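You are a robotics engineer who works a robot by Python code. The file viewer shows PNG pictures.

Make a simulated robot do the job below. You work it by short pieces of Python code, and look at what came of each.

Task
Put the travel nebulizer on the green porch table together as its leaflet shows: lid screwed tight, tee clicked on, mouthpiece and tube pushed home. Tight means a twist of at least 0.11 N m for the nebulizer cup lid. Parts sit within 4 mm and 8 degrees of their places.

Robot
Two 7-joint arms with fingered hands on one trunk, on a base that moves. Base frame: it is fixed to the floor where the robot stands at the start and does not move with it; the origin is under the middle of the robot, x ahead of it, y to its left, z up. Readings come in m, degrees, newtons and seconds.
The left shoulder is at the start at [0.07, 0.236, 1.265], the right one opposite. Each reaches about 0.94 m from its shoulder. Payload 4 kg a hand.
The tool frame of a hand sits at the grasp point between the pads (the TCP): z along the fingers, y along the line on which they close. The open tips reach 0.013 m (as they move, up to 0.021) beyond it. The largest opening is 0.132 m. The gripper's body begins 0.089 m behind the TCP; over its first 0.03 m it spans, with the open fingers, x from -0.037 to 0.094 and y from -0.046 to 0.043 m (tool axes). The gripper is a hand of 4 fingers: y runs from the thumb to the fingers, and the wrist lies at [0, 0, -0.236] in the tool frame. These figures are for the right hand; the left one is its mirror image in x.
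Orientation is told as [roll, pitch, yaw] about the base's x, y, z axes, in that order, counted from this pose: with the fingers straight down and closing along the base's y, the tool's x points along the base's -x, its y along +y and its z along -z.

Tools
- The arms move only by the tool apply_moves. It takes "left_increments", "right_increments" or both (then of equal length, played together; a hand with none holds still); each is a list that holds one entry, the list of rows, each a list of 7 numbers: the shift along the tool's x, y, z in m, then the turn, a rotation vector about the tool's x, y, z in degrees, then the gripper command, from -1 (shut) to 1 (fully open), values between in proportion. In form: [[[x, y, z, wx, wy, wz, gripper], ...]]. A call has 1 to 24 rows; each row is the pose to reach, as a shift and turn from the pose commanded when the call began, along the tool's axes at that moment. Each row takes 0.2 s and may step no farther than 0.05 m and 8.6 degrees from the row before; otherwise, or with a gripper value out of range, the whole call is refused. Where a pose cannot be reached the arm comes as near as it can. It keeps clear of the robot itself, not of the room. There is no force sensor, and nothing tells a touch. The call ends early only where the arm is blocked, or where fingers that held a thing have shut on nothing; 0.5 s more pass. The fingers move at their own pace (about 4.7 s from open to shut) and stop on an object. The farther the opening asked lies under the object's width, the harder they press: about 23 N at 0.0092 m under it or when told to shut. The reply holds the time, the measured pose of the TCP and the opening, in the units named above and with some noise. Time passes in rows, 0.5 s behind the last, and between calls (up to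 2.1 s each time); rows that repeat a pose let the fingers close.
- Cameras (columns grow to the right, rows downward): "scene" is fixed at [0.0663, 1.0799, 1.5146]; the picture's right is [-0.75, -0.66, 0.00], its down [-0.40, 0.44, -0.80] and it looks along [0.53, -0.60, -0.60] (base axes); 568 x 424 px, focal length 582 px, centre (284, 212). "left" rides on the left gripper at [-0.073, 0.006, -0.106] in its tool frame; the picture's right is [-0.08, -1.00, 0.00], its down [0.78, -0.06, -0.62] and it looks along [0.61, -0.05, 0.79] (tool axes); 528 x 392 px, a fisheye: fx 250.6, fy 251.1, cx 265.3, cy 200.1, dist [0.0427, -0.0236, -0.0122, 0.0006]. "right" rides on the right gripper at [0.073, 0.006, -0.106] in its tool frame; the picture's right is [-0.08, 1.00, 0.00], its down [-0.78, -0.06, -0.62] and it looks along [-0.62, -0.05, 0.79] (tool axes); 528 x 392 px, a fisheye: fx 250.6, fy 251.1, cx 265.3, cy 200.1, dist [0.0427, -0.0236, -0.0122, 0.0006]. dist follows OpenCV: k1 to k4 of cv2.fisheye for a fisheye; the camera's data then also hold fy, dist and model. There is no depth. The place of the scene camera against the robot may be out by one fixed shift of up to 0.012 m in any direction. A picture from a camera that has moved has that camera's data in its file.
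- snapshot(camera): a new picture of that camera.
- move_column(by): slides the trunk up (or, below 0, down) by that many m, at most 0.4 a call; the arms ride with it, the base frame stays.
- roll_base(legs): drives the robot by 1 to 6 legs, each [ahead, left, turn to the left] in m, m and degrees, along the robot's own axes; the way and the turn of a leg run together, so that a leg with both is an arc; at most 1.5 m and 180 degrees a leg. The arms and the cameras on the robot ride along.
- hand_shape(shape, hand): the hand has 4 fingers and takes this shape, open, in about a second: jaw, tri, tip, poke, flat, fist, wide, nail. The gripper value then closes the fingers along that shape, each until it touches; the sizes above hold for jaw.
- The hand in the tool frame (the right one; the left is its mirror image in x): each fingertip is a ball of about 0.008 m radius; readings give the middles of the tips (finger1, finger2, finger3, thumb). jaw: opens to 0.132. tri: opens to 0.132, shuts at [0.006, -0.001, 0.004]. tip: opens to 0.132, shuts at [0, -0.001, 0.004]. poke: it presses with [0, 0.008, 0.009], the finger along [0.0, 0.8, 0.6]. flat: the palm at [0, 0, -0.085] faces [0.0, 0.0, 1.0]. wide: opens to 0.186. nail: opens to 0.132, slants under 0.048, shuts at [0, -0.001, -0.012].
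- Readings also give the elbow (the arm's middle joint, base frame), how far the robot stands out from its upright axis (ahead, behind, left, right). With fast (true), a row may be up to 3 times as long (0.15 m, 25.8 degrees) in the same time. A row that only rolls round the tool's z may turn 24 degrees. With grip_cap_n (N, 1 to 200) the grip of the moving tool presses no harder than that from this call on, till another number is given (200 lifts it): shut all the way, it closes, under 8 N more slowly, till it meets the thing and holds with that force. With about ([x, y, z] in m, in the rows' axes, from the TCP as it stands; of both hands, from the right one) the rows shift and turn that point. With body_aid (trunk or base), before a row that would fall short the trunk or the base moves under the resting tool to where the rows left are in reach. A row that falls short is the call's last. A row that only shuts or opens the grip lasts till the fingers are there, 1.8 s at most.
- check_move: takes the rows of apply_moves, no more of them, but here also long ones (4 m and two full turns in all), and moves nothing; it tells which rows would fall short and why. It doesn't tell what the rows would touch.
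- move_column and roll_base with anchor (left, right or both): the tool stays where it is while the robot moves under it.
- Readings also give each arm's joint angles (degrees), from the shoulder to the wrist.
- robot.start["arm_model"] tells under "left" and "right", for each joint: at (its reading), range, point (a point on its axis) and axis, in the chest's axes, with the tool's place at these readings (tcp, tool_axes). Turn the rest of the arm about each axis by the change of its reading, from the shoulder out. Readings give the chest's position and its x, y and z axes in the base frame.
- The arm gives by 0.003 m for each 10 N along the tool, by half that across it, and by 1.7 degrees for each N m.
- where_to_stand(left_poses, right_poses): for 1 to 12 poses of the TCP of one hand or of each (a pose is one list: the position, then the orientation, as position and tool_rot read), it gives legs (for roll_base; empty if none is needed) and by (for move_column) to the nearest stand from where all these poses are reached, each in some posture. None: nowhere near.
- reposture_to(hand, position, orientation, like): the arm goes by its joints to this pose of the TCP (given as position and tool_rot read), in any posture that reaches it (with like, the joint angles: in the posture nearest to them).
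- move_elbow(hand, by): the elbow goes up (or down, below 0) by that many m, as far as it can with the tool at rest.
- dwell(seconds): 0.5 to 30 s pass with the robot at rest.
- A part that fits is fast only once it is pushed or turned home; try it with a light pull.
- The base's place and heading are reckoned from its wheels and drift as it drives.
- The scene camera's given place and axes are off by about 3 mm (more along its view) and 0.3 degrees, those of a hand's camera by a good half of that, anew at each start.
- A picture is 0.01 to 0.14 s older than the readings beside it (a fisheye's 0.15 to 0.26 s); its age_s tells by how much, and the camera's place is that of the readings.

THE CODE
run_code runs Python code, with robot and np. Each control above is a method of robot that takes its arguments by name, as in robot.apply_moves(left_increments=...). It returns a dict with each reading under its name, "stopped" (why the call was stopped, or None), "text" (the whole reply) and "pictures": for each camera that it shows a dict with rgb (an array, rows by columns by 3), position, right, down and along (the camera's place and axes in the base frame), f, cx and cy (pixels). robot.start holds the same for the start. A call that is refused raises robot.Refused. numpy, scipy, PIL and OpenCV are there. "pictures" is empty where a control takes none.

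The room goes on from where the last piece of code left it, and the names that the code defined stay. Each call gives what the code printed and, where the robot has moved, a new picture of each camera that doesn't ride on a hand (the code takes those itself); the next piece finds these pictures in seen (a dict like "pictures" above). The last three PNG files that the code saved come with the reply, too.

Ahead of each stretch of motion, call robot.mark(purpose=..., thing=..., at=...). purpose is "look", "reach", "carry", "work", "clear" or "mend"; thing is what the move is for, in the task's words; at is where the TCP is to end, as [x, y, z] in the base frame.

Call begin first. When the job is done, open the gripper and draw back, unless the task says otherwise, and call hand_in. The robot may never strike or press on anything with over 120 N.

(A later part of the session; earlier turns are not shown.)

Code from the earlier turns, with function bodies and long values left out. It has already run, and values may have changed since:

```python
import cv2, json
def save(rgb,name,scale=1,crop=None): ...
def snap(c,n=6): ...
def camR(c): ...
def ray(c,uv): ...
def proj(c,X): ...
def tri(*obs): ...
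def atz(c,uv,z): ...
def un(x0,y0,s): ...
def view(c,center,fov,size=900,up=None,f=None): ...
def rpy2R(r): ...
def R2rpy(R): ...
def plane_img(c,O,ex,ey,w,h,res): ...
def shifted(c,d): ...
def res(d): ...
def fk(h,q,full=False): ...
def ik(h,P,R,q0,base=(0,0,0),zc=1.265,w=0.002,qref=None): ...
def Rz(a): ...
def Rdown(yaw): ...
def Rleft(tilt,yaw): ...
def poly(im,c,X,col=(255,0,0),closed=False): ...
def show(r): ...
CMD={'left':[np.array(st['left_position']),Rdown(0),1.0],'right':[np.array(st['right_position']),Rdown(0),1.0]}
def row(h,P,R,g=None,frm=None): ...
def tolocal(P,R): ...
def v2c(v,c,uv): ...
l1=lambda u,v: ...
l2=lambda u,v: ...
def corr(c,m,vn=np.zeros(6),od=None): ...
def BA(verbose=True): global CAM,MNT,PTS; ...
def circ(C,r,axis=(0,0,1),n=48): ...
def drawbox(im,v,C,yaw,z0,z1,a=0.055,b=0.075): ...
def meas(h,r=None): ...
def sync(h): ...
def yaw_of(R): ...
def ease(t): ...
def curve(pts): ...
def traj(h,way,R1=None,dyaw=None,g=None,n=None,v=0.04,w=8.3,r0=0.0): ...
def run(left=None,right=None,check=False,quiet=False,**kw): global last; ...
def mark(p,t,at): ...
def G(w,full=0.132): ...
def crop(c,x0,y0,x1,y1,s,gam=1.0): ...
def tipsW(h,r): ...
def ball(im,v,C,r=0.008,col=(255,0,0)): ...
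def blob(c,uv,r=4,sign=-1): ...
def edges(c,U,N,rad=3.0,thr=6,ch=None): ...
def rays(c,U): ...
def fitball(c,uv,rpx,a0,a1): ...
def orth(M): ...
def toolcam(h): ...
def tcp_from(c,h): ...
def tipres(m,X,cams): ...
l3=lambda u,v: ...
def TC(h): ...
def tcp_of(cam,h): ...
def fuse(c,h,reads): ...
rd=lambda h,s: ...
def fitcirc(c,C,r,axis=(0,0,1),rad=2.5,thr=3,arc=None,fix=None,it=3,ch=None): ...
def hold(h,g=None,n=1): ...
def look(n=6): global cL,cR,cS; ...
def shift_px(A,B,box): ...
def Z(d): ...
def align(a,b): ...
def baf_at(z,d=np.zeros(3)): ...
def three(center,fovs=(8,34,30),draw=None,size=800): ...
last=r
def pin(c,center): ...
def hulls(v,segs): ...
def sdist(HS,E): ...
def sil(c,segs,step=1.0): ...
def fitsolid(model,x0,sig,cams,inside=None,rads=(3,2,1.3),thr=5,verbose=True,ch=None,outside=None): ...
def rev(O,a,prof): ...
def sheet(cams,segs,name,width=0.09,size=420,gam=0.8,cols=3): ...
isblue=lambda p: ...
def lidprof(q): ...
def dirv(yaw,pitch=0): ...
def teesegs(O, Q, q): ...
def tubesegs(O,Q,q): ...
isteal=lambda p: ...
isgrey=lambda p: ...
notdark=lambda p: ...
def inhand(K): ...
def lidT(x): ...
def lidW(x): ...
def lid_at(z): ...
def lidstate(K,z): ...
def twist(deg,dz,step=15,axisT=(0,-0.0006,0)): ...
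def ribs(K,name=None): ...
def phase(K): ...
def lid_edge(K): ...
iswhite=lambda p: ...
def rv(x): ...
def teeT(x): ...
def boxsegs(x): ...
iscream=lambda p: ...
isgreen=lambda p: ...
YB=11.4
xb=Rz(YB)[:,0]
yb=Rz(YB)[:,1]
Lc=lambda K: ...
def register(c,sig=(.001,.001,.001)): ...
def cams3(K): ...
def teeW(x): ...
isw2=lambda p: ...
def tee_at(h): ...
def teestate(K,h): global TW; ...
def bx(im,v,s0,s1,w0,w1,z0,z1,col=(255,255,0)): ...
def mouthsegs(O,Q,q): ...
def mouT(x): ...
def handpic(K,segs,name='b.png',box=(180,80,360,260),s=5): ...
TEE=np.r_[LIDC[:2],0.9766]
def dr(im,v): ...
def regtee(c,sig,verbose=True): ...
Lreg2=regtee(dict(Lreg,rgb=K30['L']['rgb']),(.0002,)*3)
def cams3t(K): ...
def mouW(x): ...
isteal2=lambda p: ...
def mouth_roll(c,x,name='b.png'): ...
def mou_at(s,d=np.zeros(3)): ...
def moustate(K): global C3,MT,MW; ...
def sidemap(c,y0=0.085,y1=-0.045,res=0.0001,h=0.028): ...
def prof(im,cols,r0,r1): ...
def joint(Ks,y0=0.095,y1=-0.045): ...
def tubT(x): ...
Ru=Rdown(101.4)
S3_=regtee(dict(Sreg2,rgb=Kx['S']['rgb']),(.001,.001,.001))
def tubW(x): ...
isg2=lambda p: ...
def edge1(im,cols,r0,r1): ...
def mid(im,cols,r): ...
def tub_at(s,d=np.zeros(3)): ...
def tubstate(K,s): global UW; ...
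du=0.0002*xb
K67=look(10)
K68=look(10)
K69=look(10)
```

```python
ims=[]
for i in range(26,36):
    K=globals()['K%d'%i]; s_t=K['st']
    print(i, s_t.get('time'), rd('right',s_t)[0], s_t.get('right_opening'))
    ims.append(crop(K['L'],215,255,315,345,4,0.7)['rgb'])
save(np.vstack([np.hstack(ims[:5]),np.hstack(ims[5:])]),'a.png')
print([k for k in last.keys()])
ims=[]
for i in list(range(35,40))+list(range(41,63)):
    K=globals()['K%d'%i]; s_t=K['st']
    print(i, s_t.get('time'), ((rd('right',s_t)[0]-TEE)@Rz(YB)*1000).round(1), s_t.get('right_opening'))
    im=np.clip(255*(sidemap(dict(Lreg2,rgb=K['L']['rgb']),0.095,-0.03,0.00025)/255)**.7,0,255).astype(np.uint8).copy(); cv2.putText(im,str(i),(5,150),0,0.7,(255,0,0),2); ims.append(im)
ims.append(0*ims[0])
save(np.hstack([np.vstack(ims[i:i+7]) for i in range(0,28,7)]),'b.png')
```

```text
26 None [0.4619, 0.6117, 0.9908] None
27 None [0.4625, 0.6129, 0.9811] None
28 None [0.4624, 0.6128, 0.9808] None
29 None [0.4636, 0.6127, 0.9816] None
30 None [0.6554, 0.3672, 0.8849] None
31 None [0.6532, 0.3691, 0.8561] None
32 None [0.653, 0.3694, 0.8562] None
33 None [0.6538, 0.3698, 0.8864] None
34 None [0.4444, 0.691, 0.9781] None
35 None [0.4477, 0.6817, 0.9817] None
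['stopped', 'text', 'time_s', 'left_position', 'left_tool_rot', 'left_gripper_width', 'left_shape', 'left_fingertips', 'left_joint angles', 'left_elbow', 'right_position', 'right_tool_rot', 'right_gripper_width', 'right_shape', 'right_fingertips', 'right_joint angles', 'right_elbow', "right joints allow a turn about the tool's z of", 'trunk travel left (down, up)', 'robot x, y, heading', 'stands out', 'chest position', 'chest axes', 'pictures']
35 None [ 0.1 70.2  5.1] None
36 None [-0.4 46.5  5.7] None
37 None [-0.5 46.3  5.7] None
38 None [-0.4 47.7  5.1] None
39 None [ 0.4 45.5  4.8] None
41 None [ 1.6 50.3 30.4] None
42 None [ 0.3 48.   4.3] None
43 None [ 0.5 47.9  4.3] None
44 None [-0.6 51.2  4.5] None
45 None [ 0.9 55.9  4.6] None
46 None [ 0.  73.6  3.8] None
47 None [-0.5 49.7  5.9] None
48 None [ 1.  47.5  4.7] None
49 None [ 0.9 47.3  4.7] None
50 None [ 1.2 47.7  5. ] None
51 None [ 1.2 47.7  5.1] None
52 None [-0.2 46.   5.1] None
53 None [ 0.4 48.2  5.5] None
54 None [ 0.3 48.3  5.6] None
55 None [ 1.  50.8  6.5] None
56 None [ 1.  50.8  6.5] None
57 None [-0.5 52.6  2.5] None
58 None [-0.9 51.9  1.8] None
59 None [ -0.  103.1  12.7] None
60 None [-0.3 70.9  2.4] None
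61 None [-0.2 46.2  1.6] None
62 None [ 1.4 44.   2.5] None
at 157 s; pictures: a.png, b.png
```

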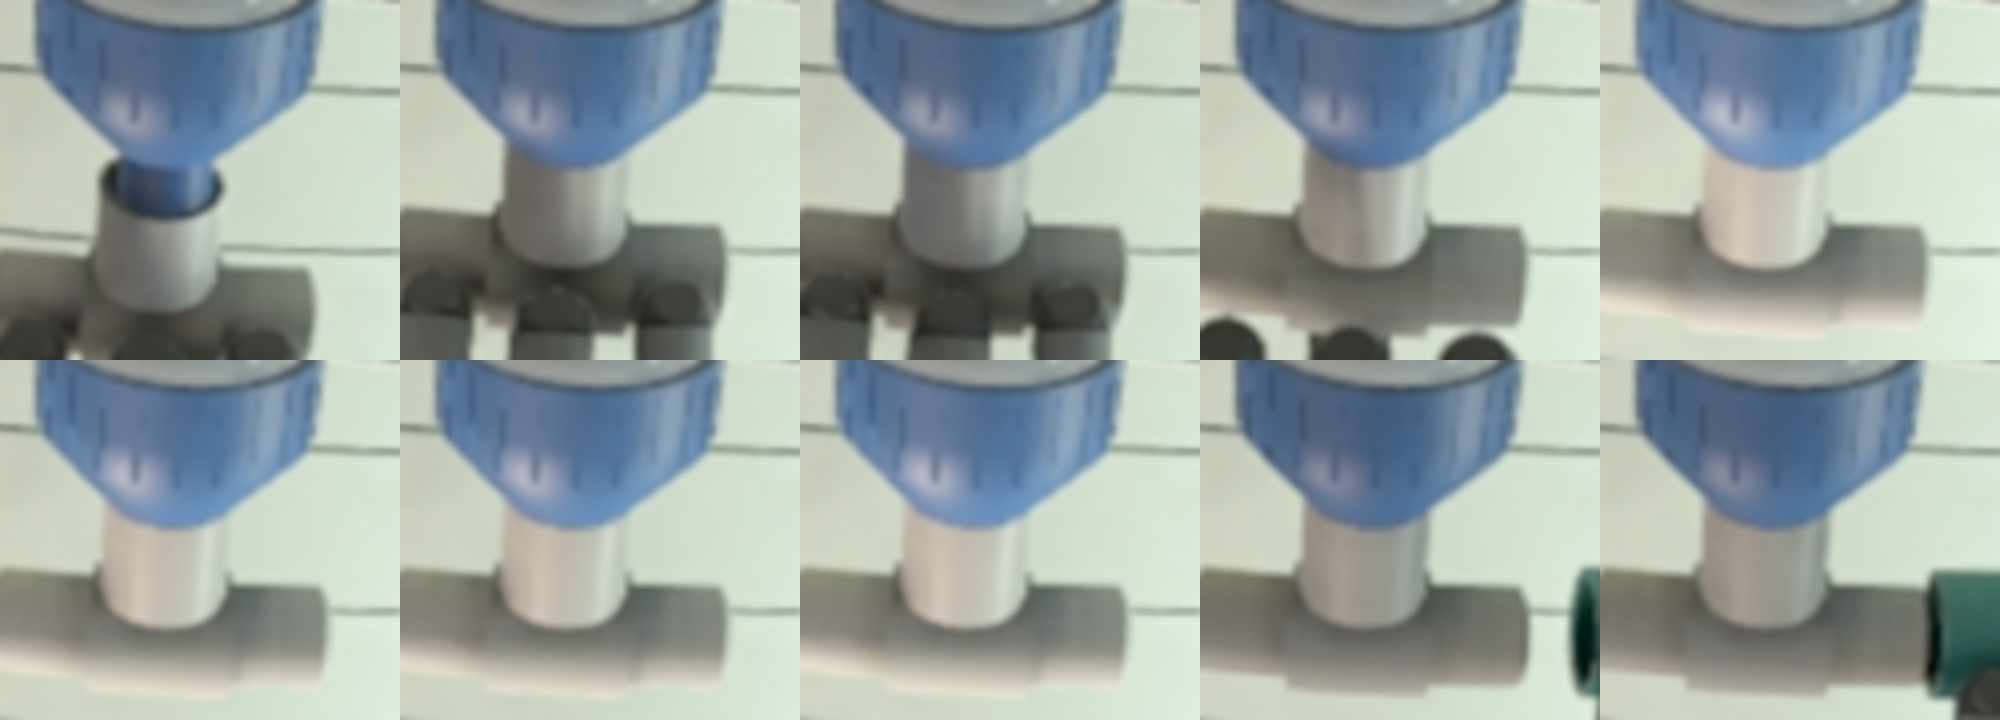

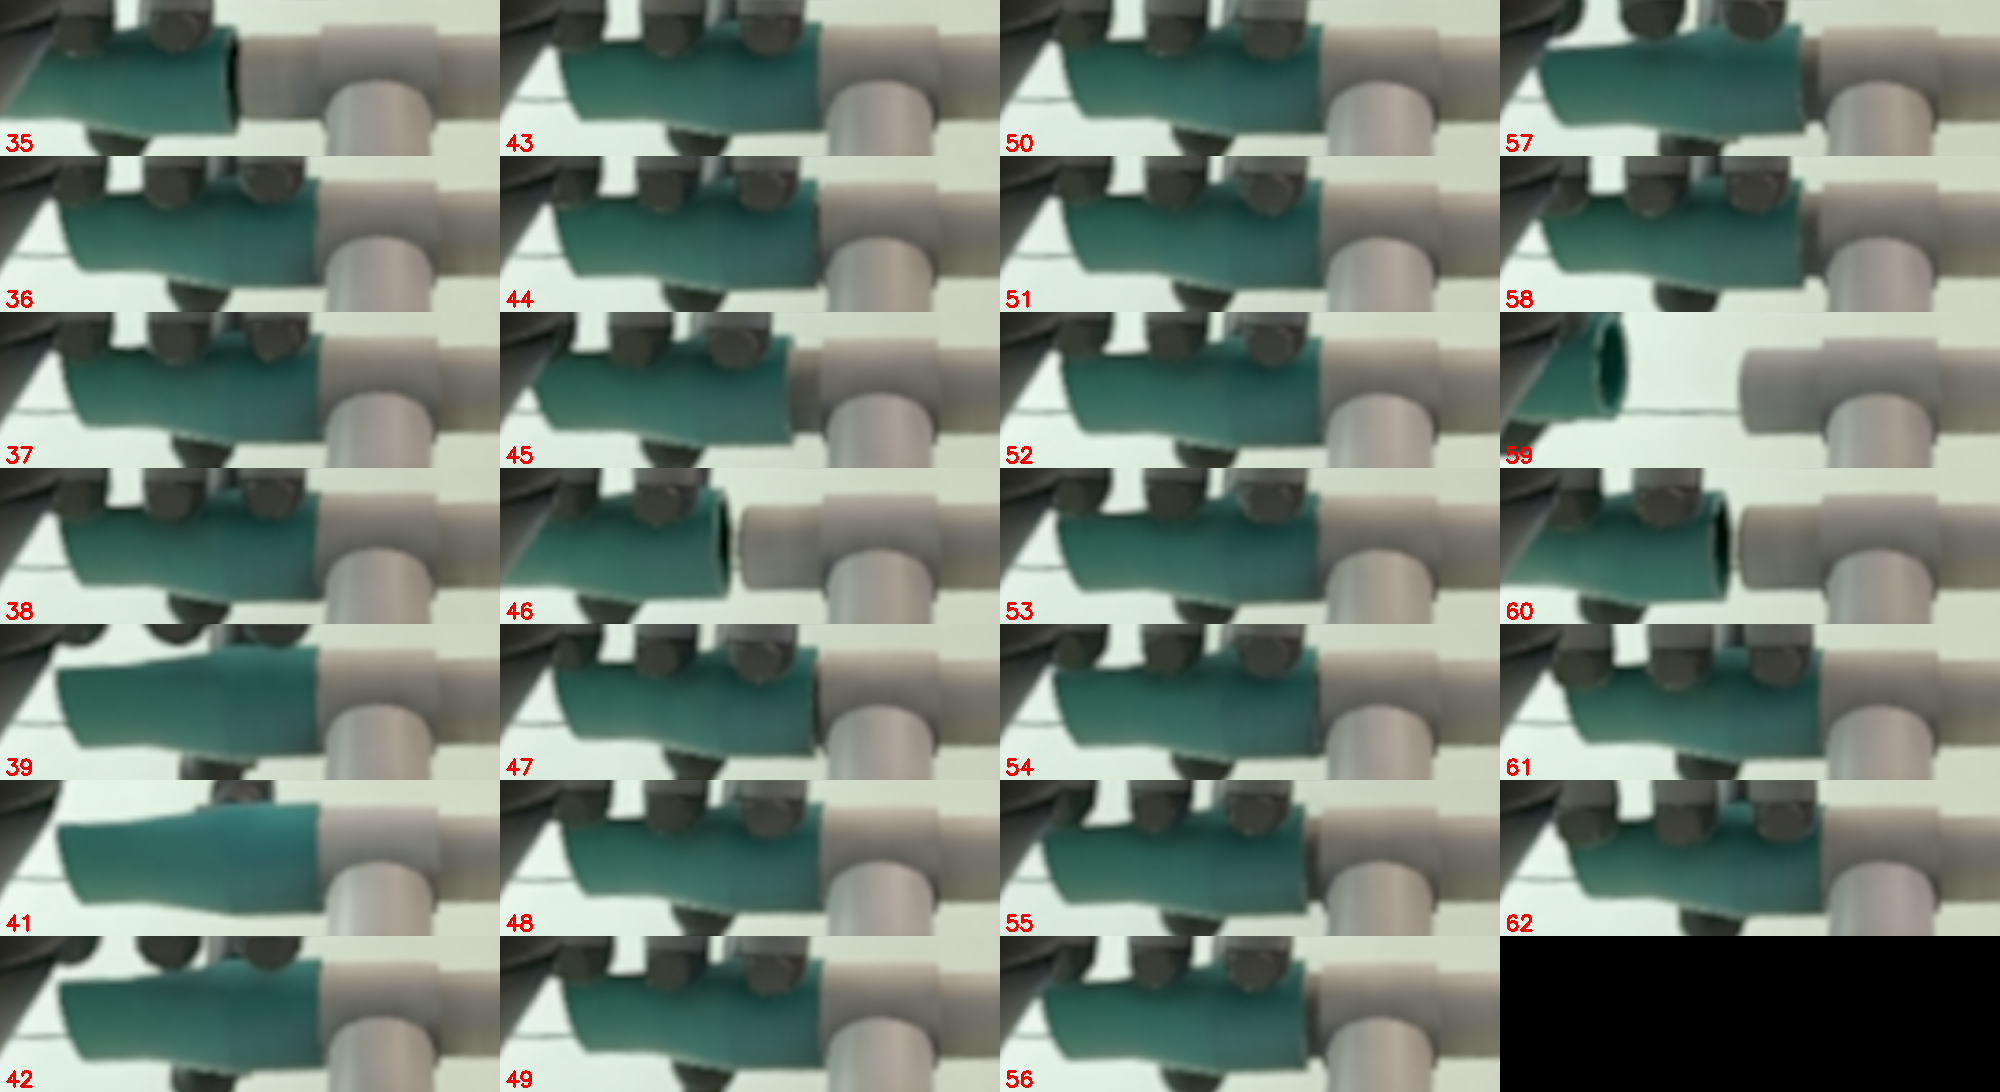

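```python
PL,RL_,gL=CMD['left']
PLe=PL-0.10*xb+Z(0.03)
mark('clear','travel nebulizer',PLe)
run(left=[(PL,RL_,1.0)])
K70=look(10); mp=tubstate(K70,0.0145)
print(last['left_fingertips'], last['left_elbow'], last['stands out'])
save(np.hstack([K70['L']['rgb'],K70['R']['rgb']]),'a.png',1.6)
Pr=CMD['right'][0]
TL=traj('left',[PL-0.05*xb+Z(0.012),PLe],n=7); TR=traj('right',[Pr+Z(0.06),Pr+Z(0.115)-0.04*yb],n=7)
run(left=TL,right=TR,check=True)
```

```text
stopped: None t 159.7
left [0.424, 0.6072, 0.8569] [-0.4, 64.0, -169.7] 0.186 [-19.0, 8.1, -45.4, 121.1, 49.9, -28.2, -106.1]
right [0.4726, 0.5485, 0.9779] [-0.1, 0.1, 101.2] 0.0448 [114.0, 7.0, -117.3, 96.6, -63.5, 20.9, 0.3]
base [-0.0195, 0.439, 12.2] chest [-0.0182, 0.441, 1.2666]
left err [-0.4865 -0.2313  0.9   ] [ 0.1724  0.0321 -0.1405]
["left joints allow a turn about the tool's z of: [70.0, -100.0]"]
fit [(138, 0.01, 0.99), (72, 0.08, 0.56), (178, -0.06, 0.39)]
tube end [  0.4578 -15.6775   2.4208] [3.5049 0.1256 0.107 ]
in hand [-0.0503 -0.0026 -0.0016] arm [ 0.2324  0.5463 -0.6976]
box in left (array([-2.05,  2.07]), 0.964) lid in left (array([-0.76,  1.83]), 0.958) leaflet in left (array([-0.39, -0.01]), 0.989)
[[-0.023, 0.1022, -0.0127], [0.0006, 0.103, -0.0128], [0.0227, 0.1028, -0.0134], [0.0, -0.1018, -0.0179]] [-0.0993, 0.6901, 0.9299] [0.576, 0.288, 0.342, 0.317]
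every row is in reach
left fingertips at the last pose, as now bent (base frame): [[0.323, 0.482, 0.871], [0.333, 0.485, 0.892], [0.343, 0.486, 0.912], [0.292, 0.685, 0.893]]
right fingertips at the last pose, as now bent (base frame): [[0.456, 0.48, 1.088], [0.45, 0.503, 1.088], [0.446, 0.525, 1.088], [0.511, 0.515, 1.089]]
at 160 s; pictures: scene, b.png, a.png
```

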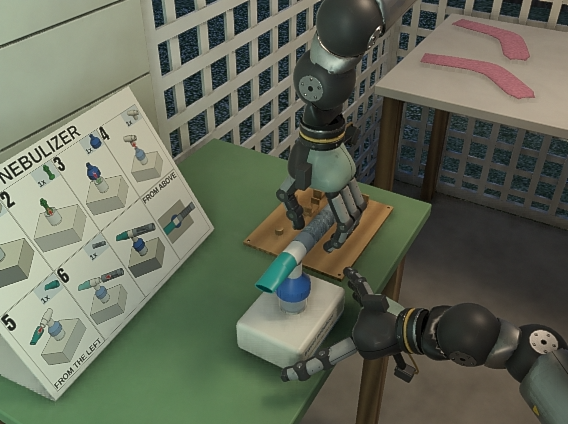

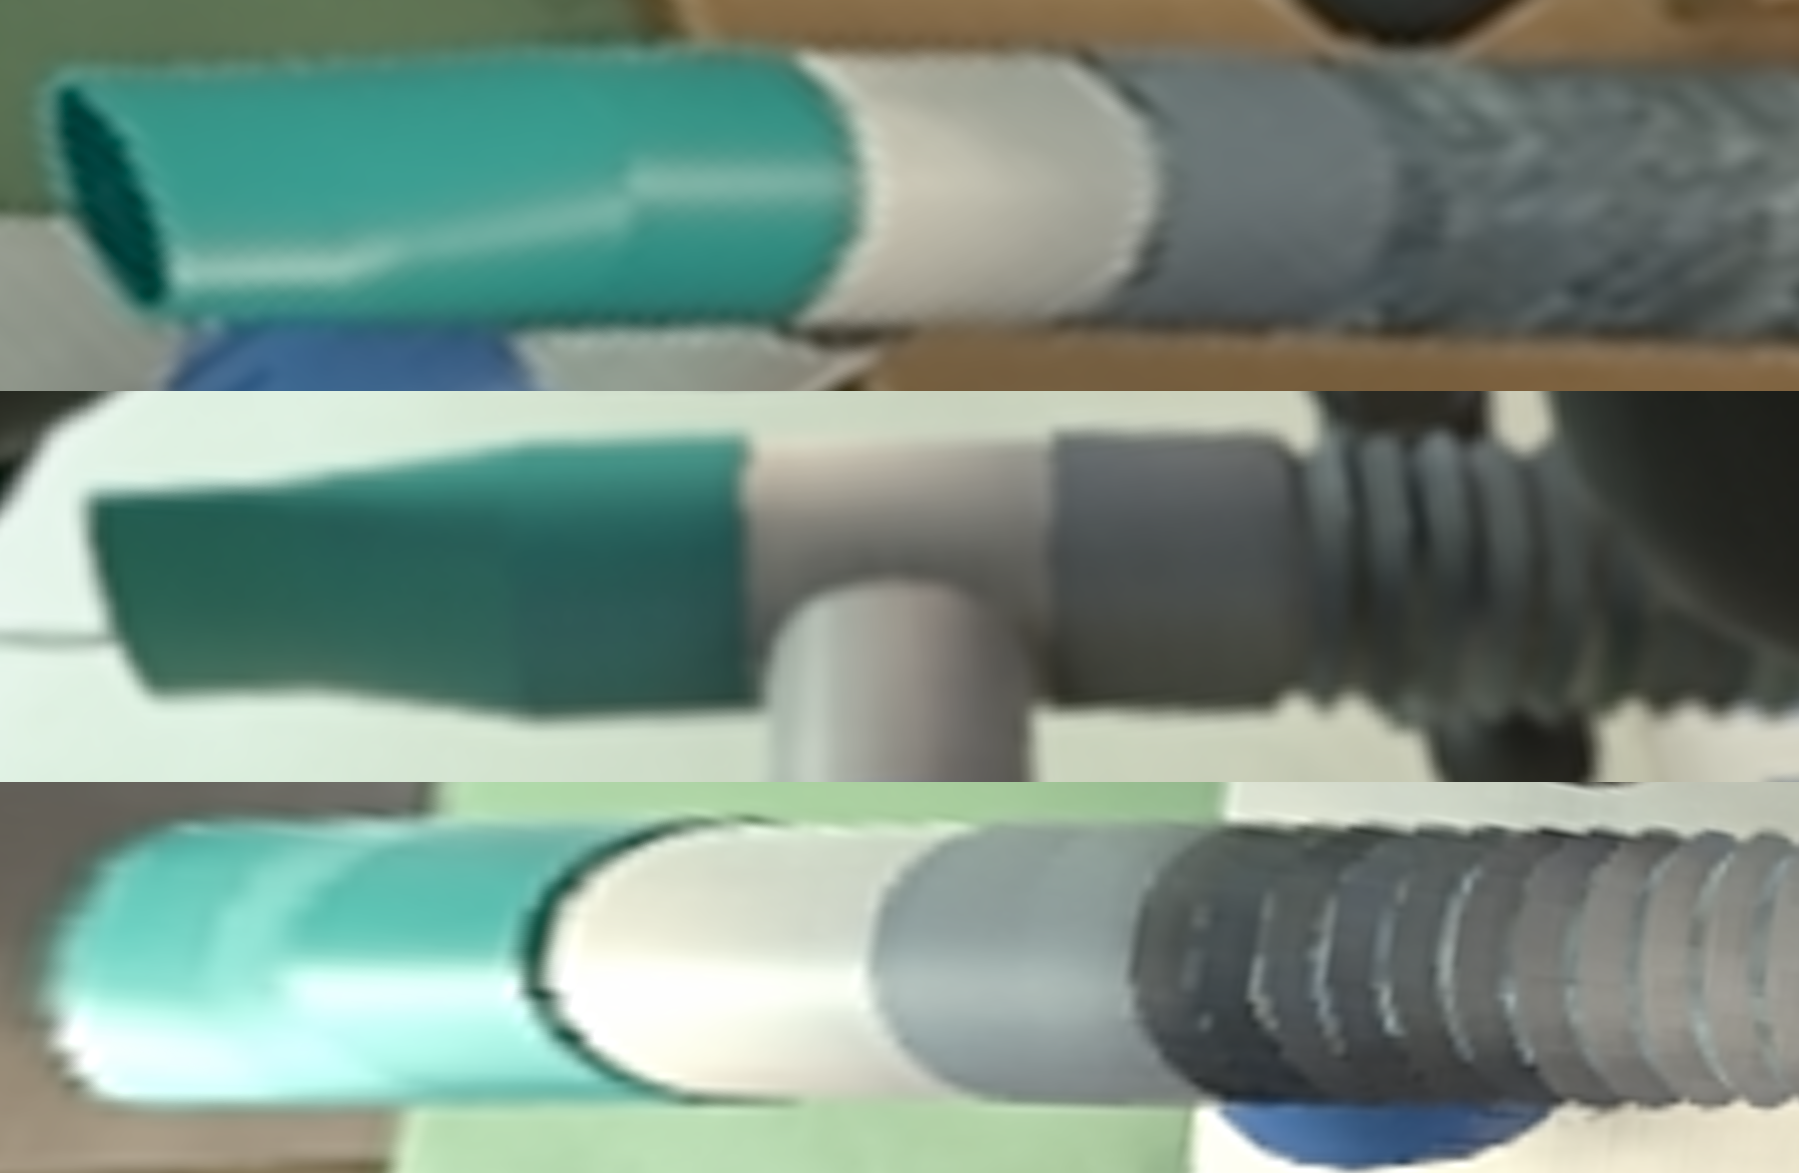

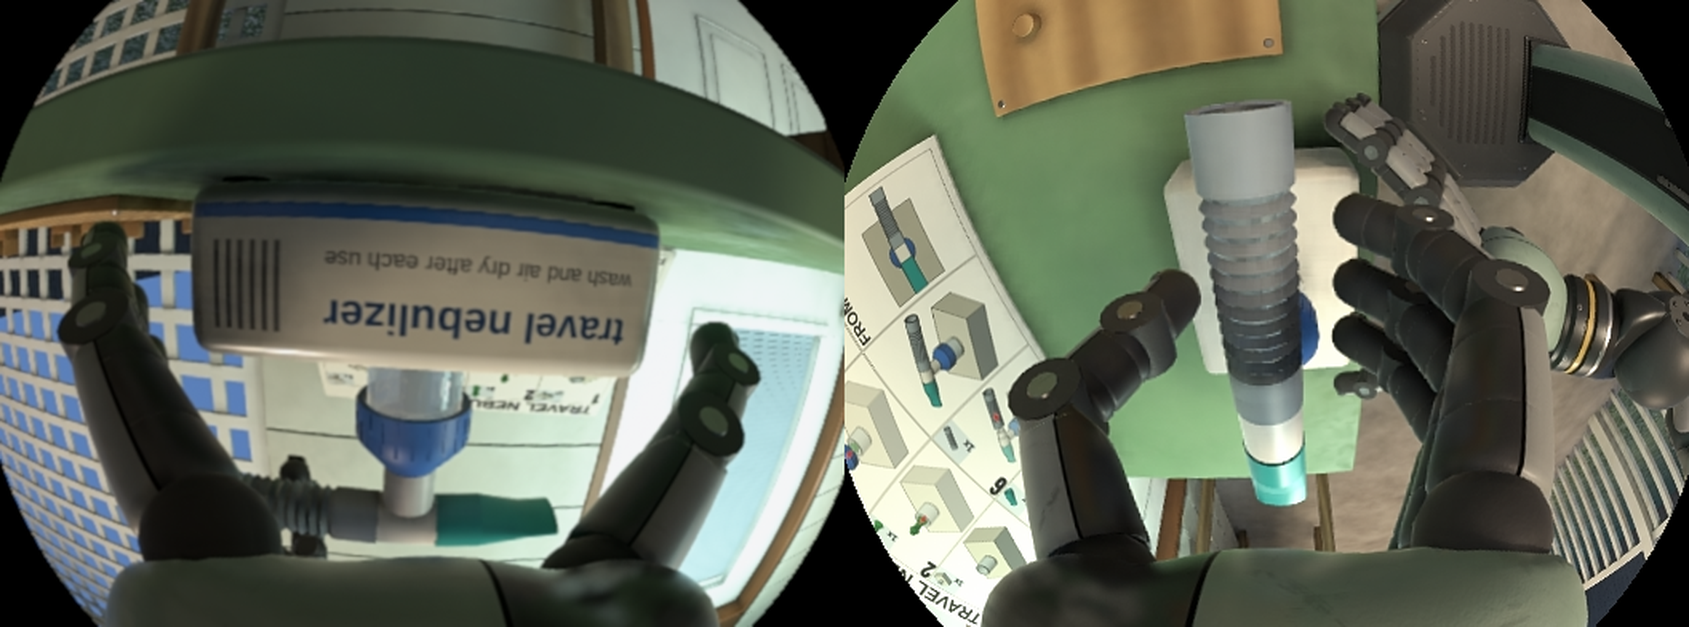

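```python
run(left=TL,right=TR)
K71=look(12)
print('scene shift',shift_px(K69['S'],K71['S'],(250,240,320,315)))
ims=[]
for c in (K71['S'],K71['L'],K71['R']):
    ctr=TEE-0.025*yb+Z(-0.03); dd=np.linalg.norm(ctr-c['position']); v=view(c,ctr,np.degrees(2*np.arctan(0.13/dd)),650,up=[0,0,1]); ims.append(np.clip(255*(v['rgb']/255)**.8,0,255))
save(np.hstack(ims),'a.png')
C=[dict(S3_,rgb=K71['S']['rgb']),K71['L'],K71['R']]
save(255*(np.vstack([sidemap(c,0.09,-0.135,0.000125) for c in C+[dict(S3_,rgb=K69['S']['rgb'])]])/255)**.8,'b.png')
save(np.hstack([robot.start['pictures']['scene']['rgb'],K71['S']['rgb']]),'c.png',1.6)
```

```text
stopped: None t 161.6
left [0.3238, 0.5876, 0.8855] [-0.5, 64.0, -169.8] 0.186 [-33.5, 11.5, -53.8, 133.4, 56.8, -17.7, -115.2]
right [0.4798, 0.509, 1.0923] [-0.1, 0.0, 101.2] 0.0448 [126.4, 14.1, -113.6, 99.8, -70.3, 32.2, -4.6]
base [-0.0195, 0.439, 12.2] chest [-0.0188, 0.4404, 1.2655]
left err [-2.6594 -0.0656 -0.5   ] [ 0.2155  0.0399 -0.1506]
right err [-0.267   1.0211 -0.9197] [ 0.0196 -0.0981 -0.2   ]
["left joints allow a turn about the tool's z of: [60.0, -240.0]", "right joints allow a turn about the tool's z of: [180.0, -180.0]"]
scene shift (array([0.11, 0.01]), 0.958)
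at 162 s; pictures: scene, a.png, b.png, c.png
```

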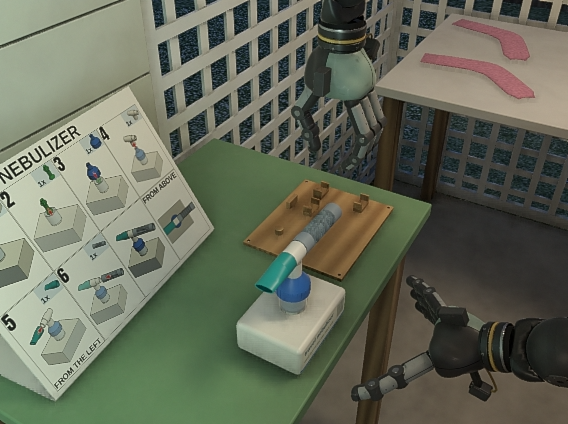

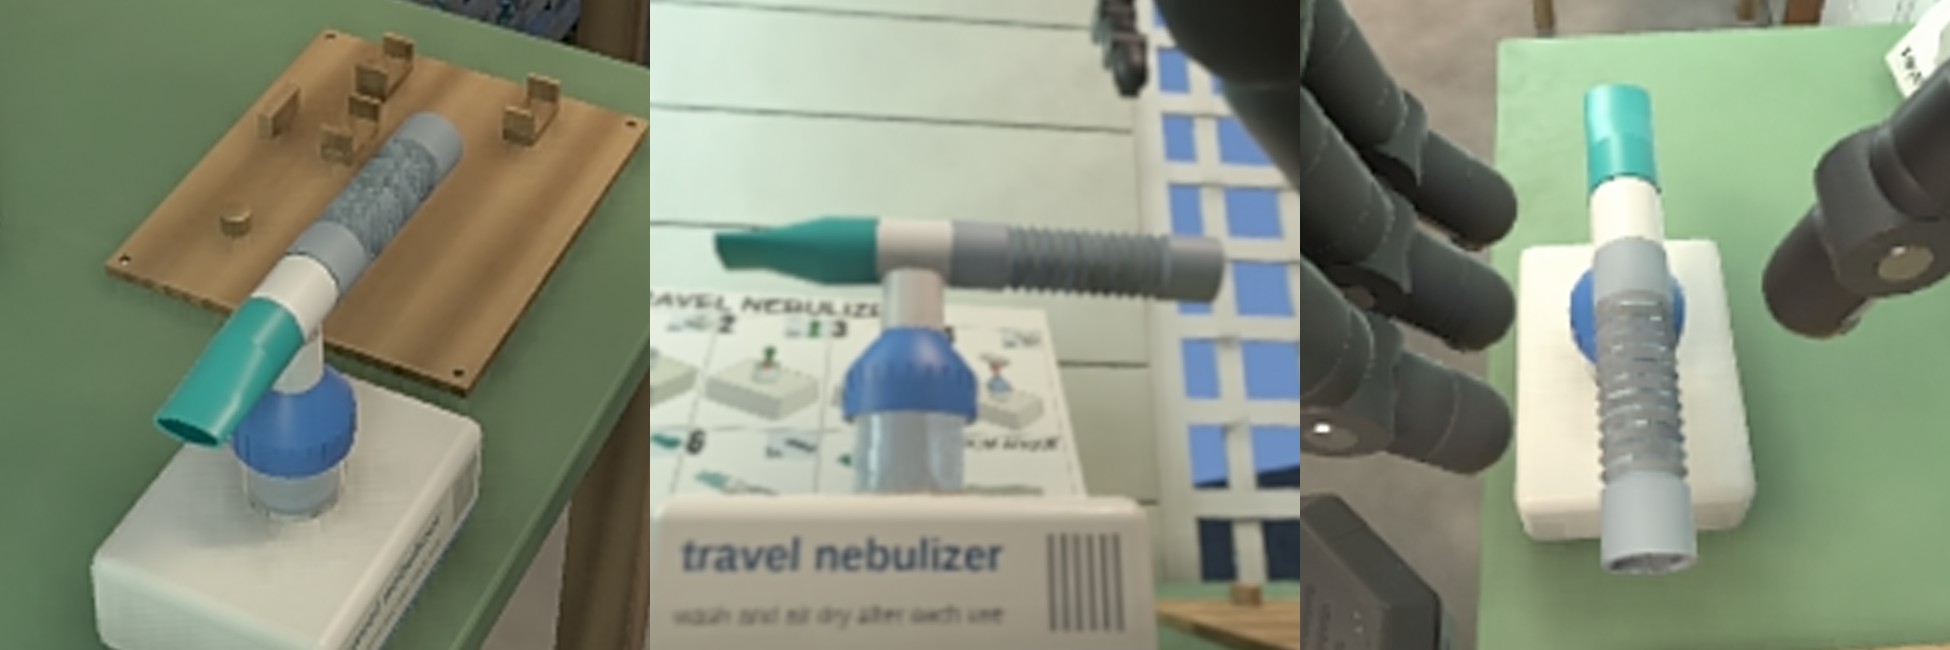

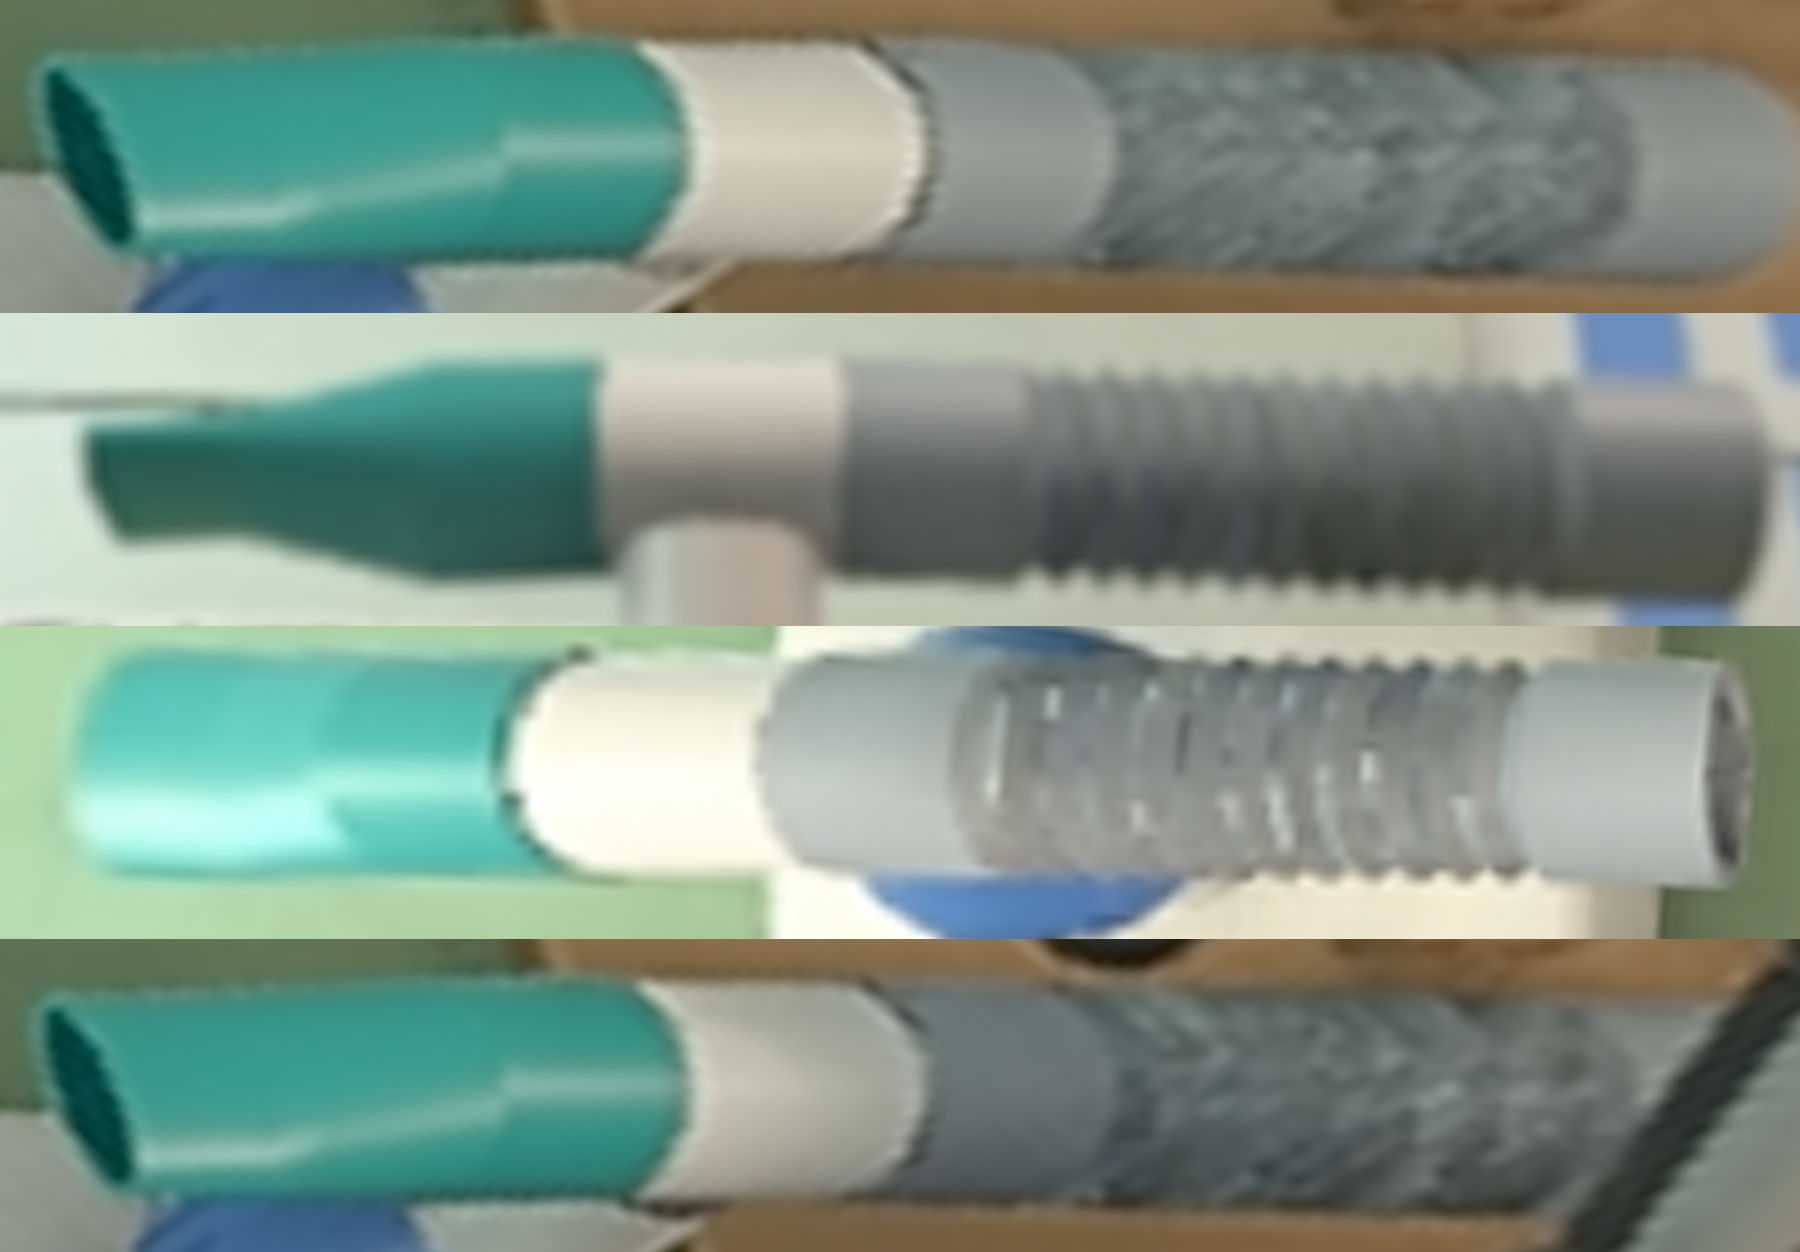

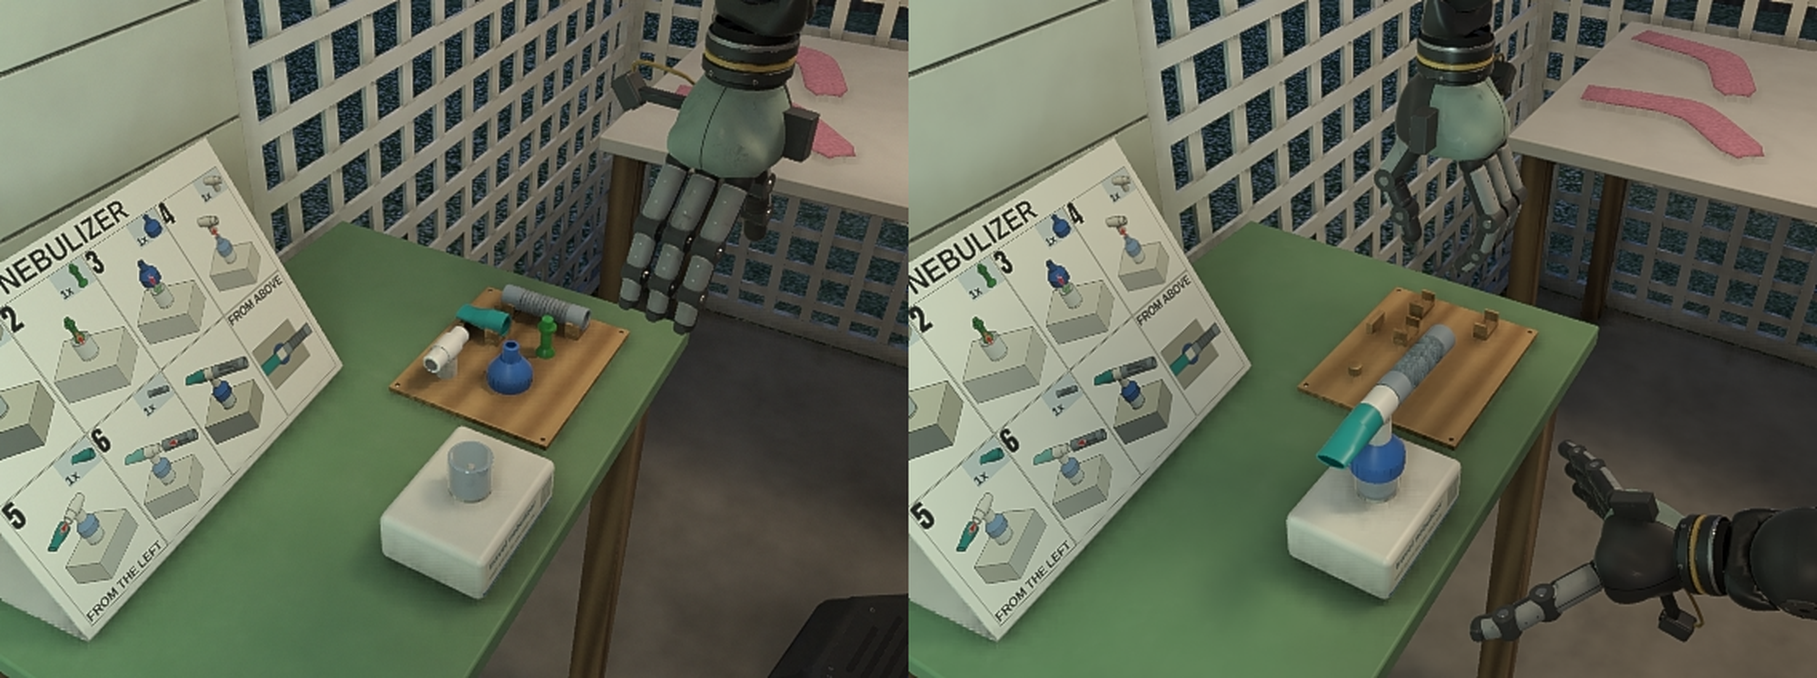

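Request:
hand_in()

```text
Handed in.
```

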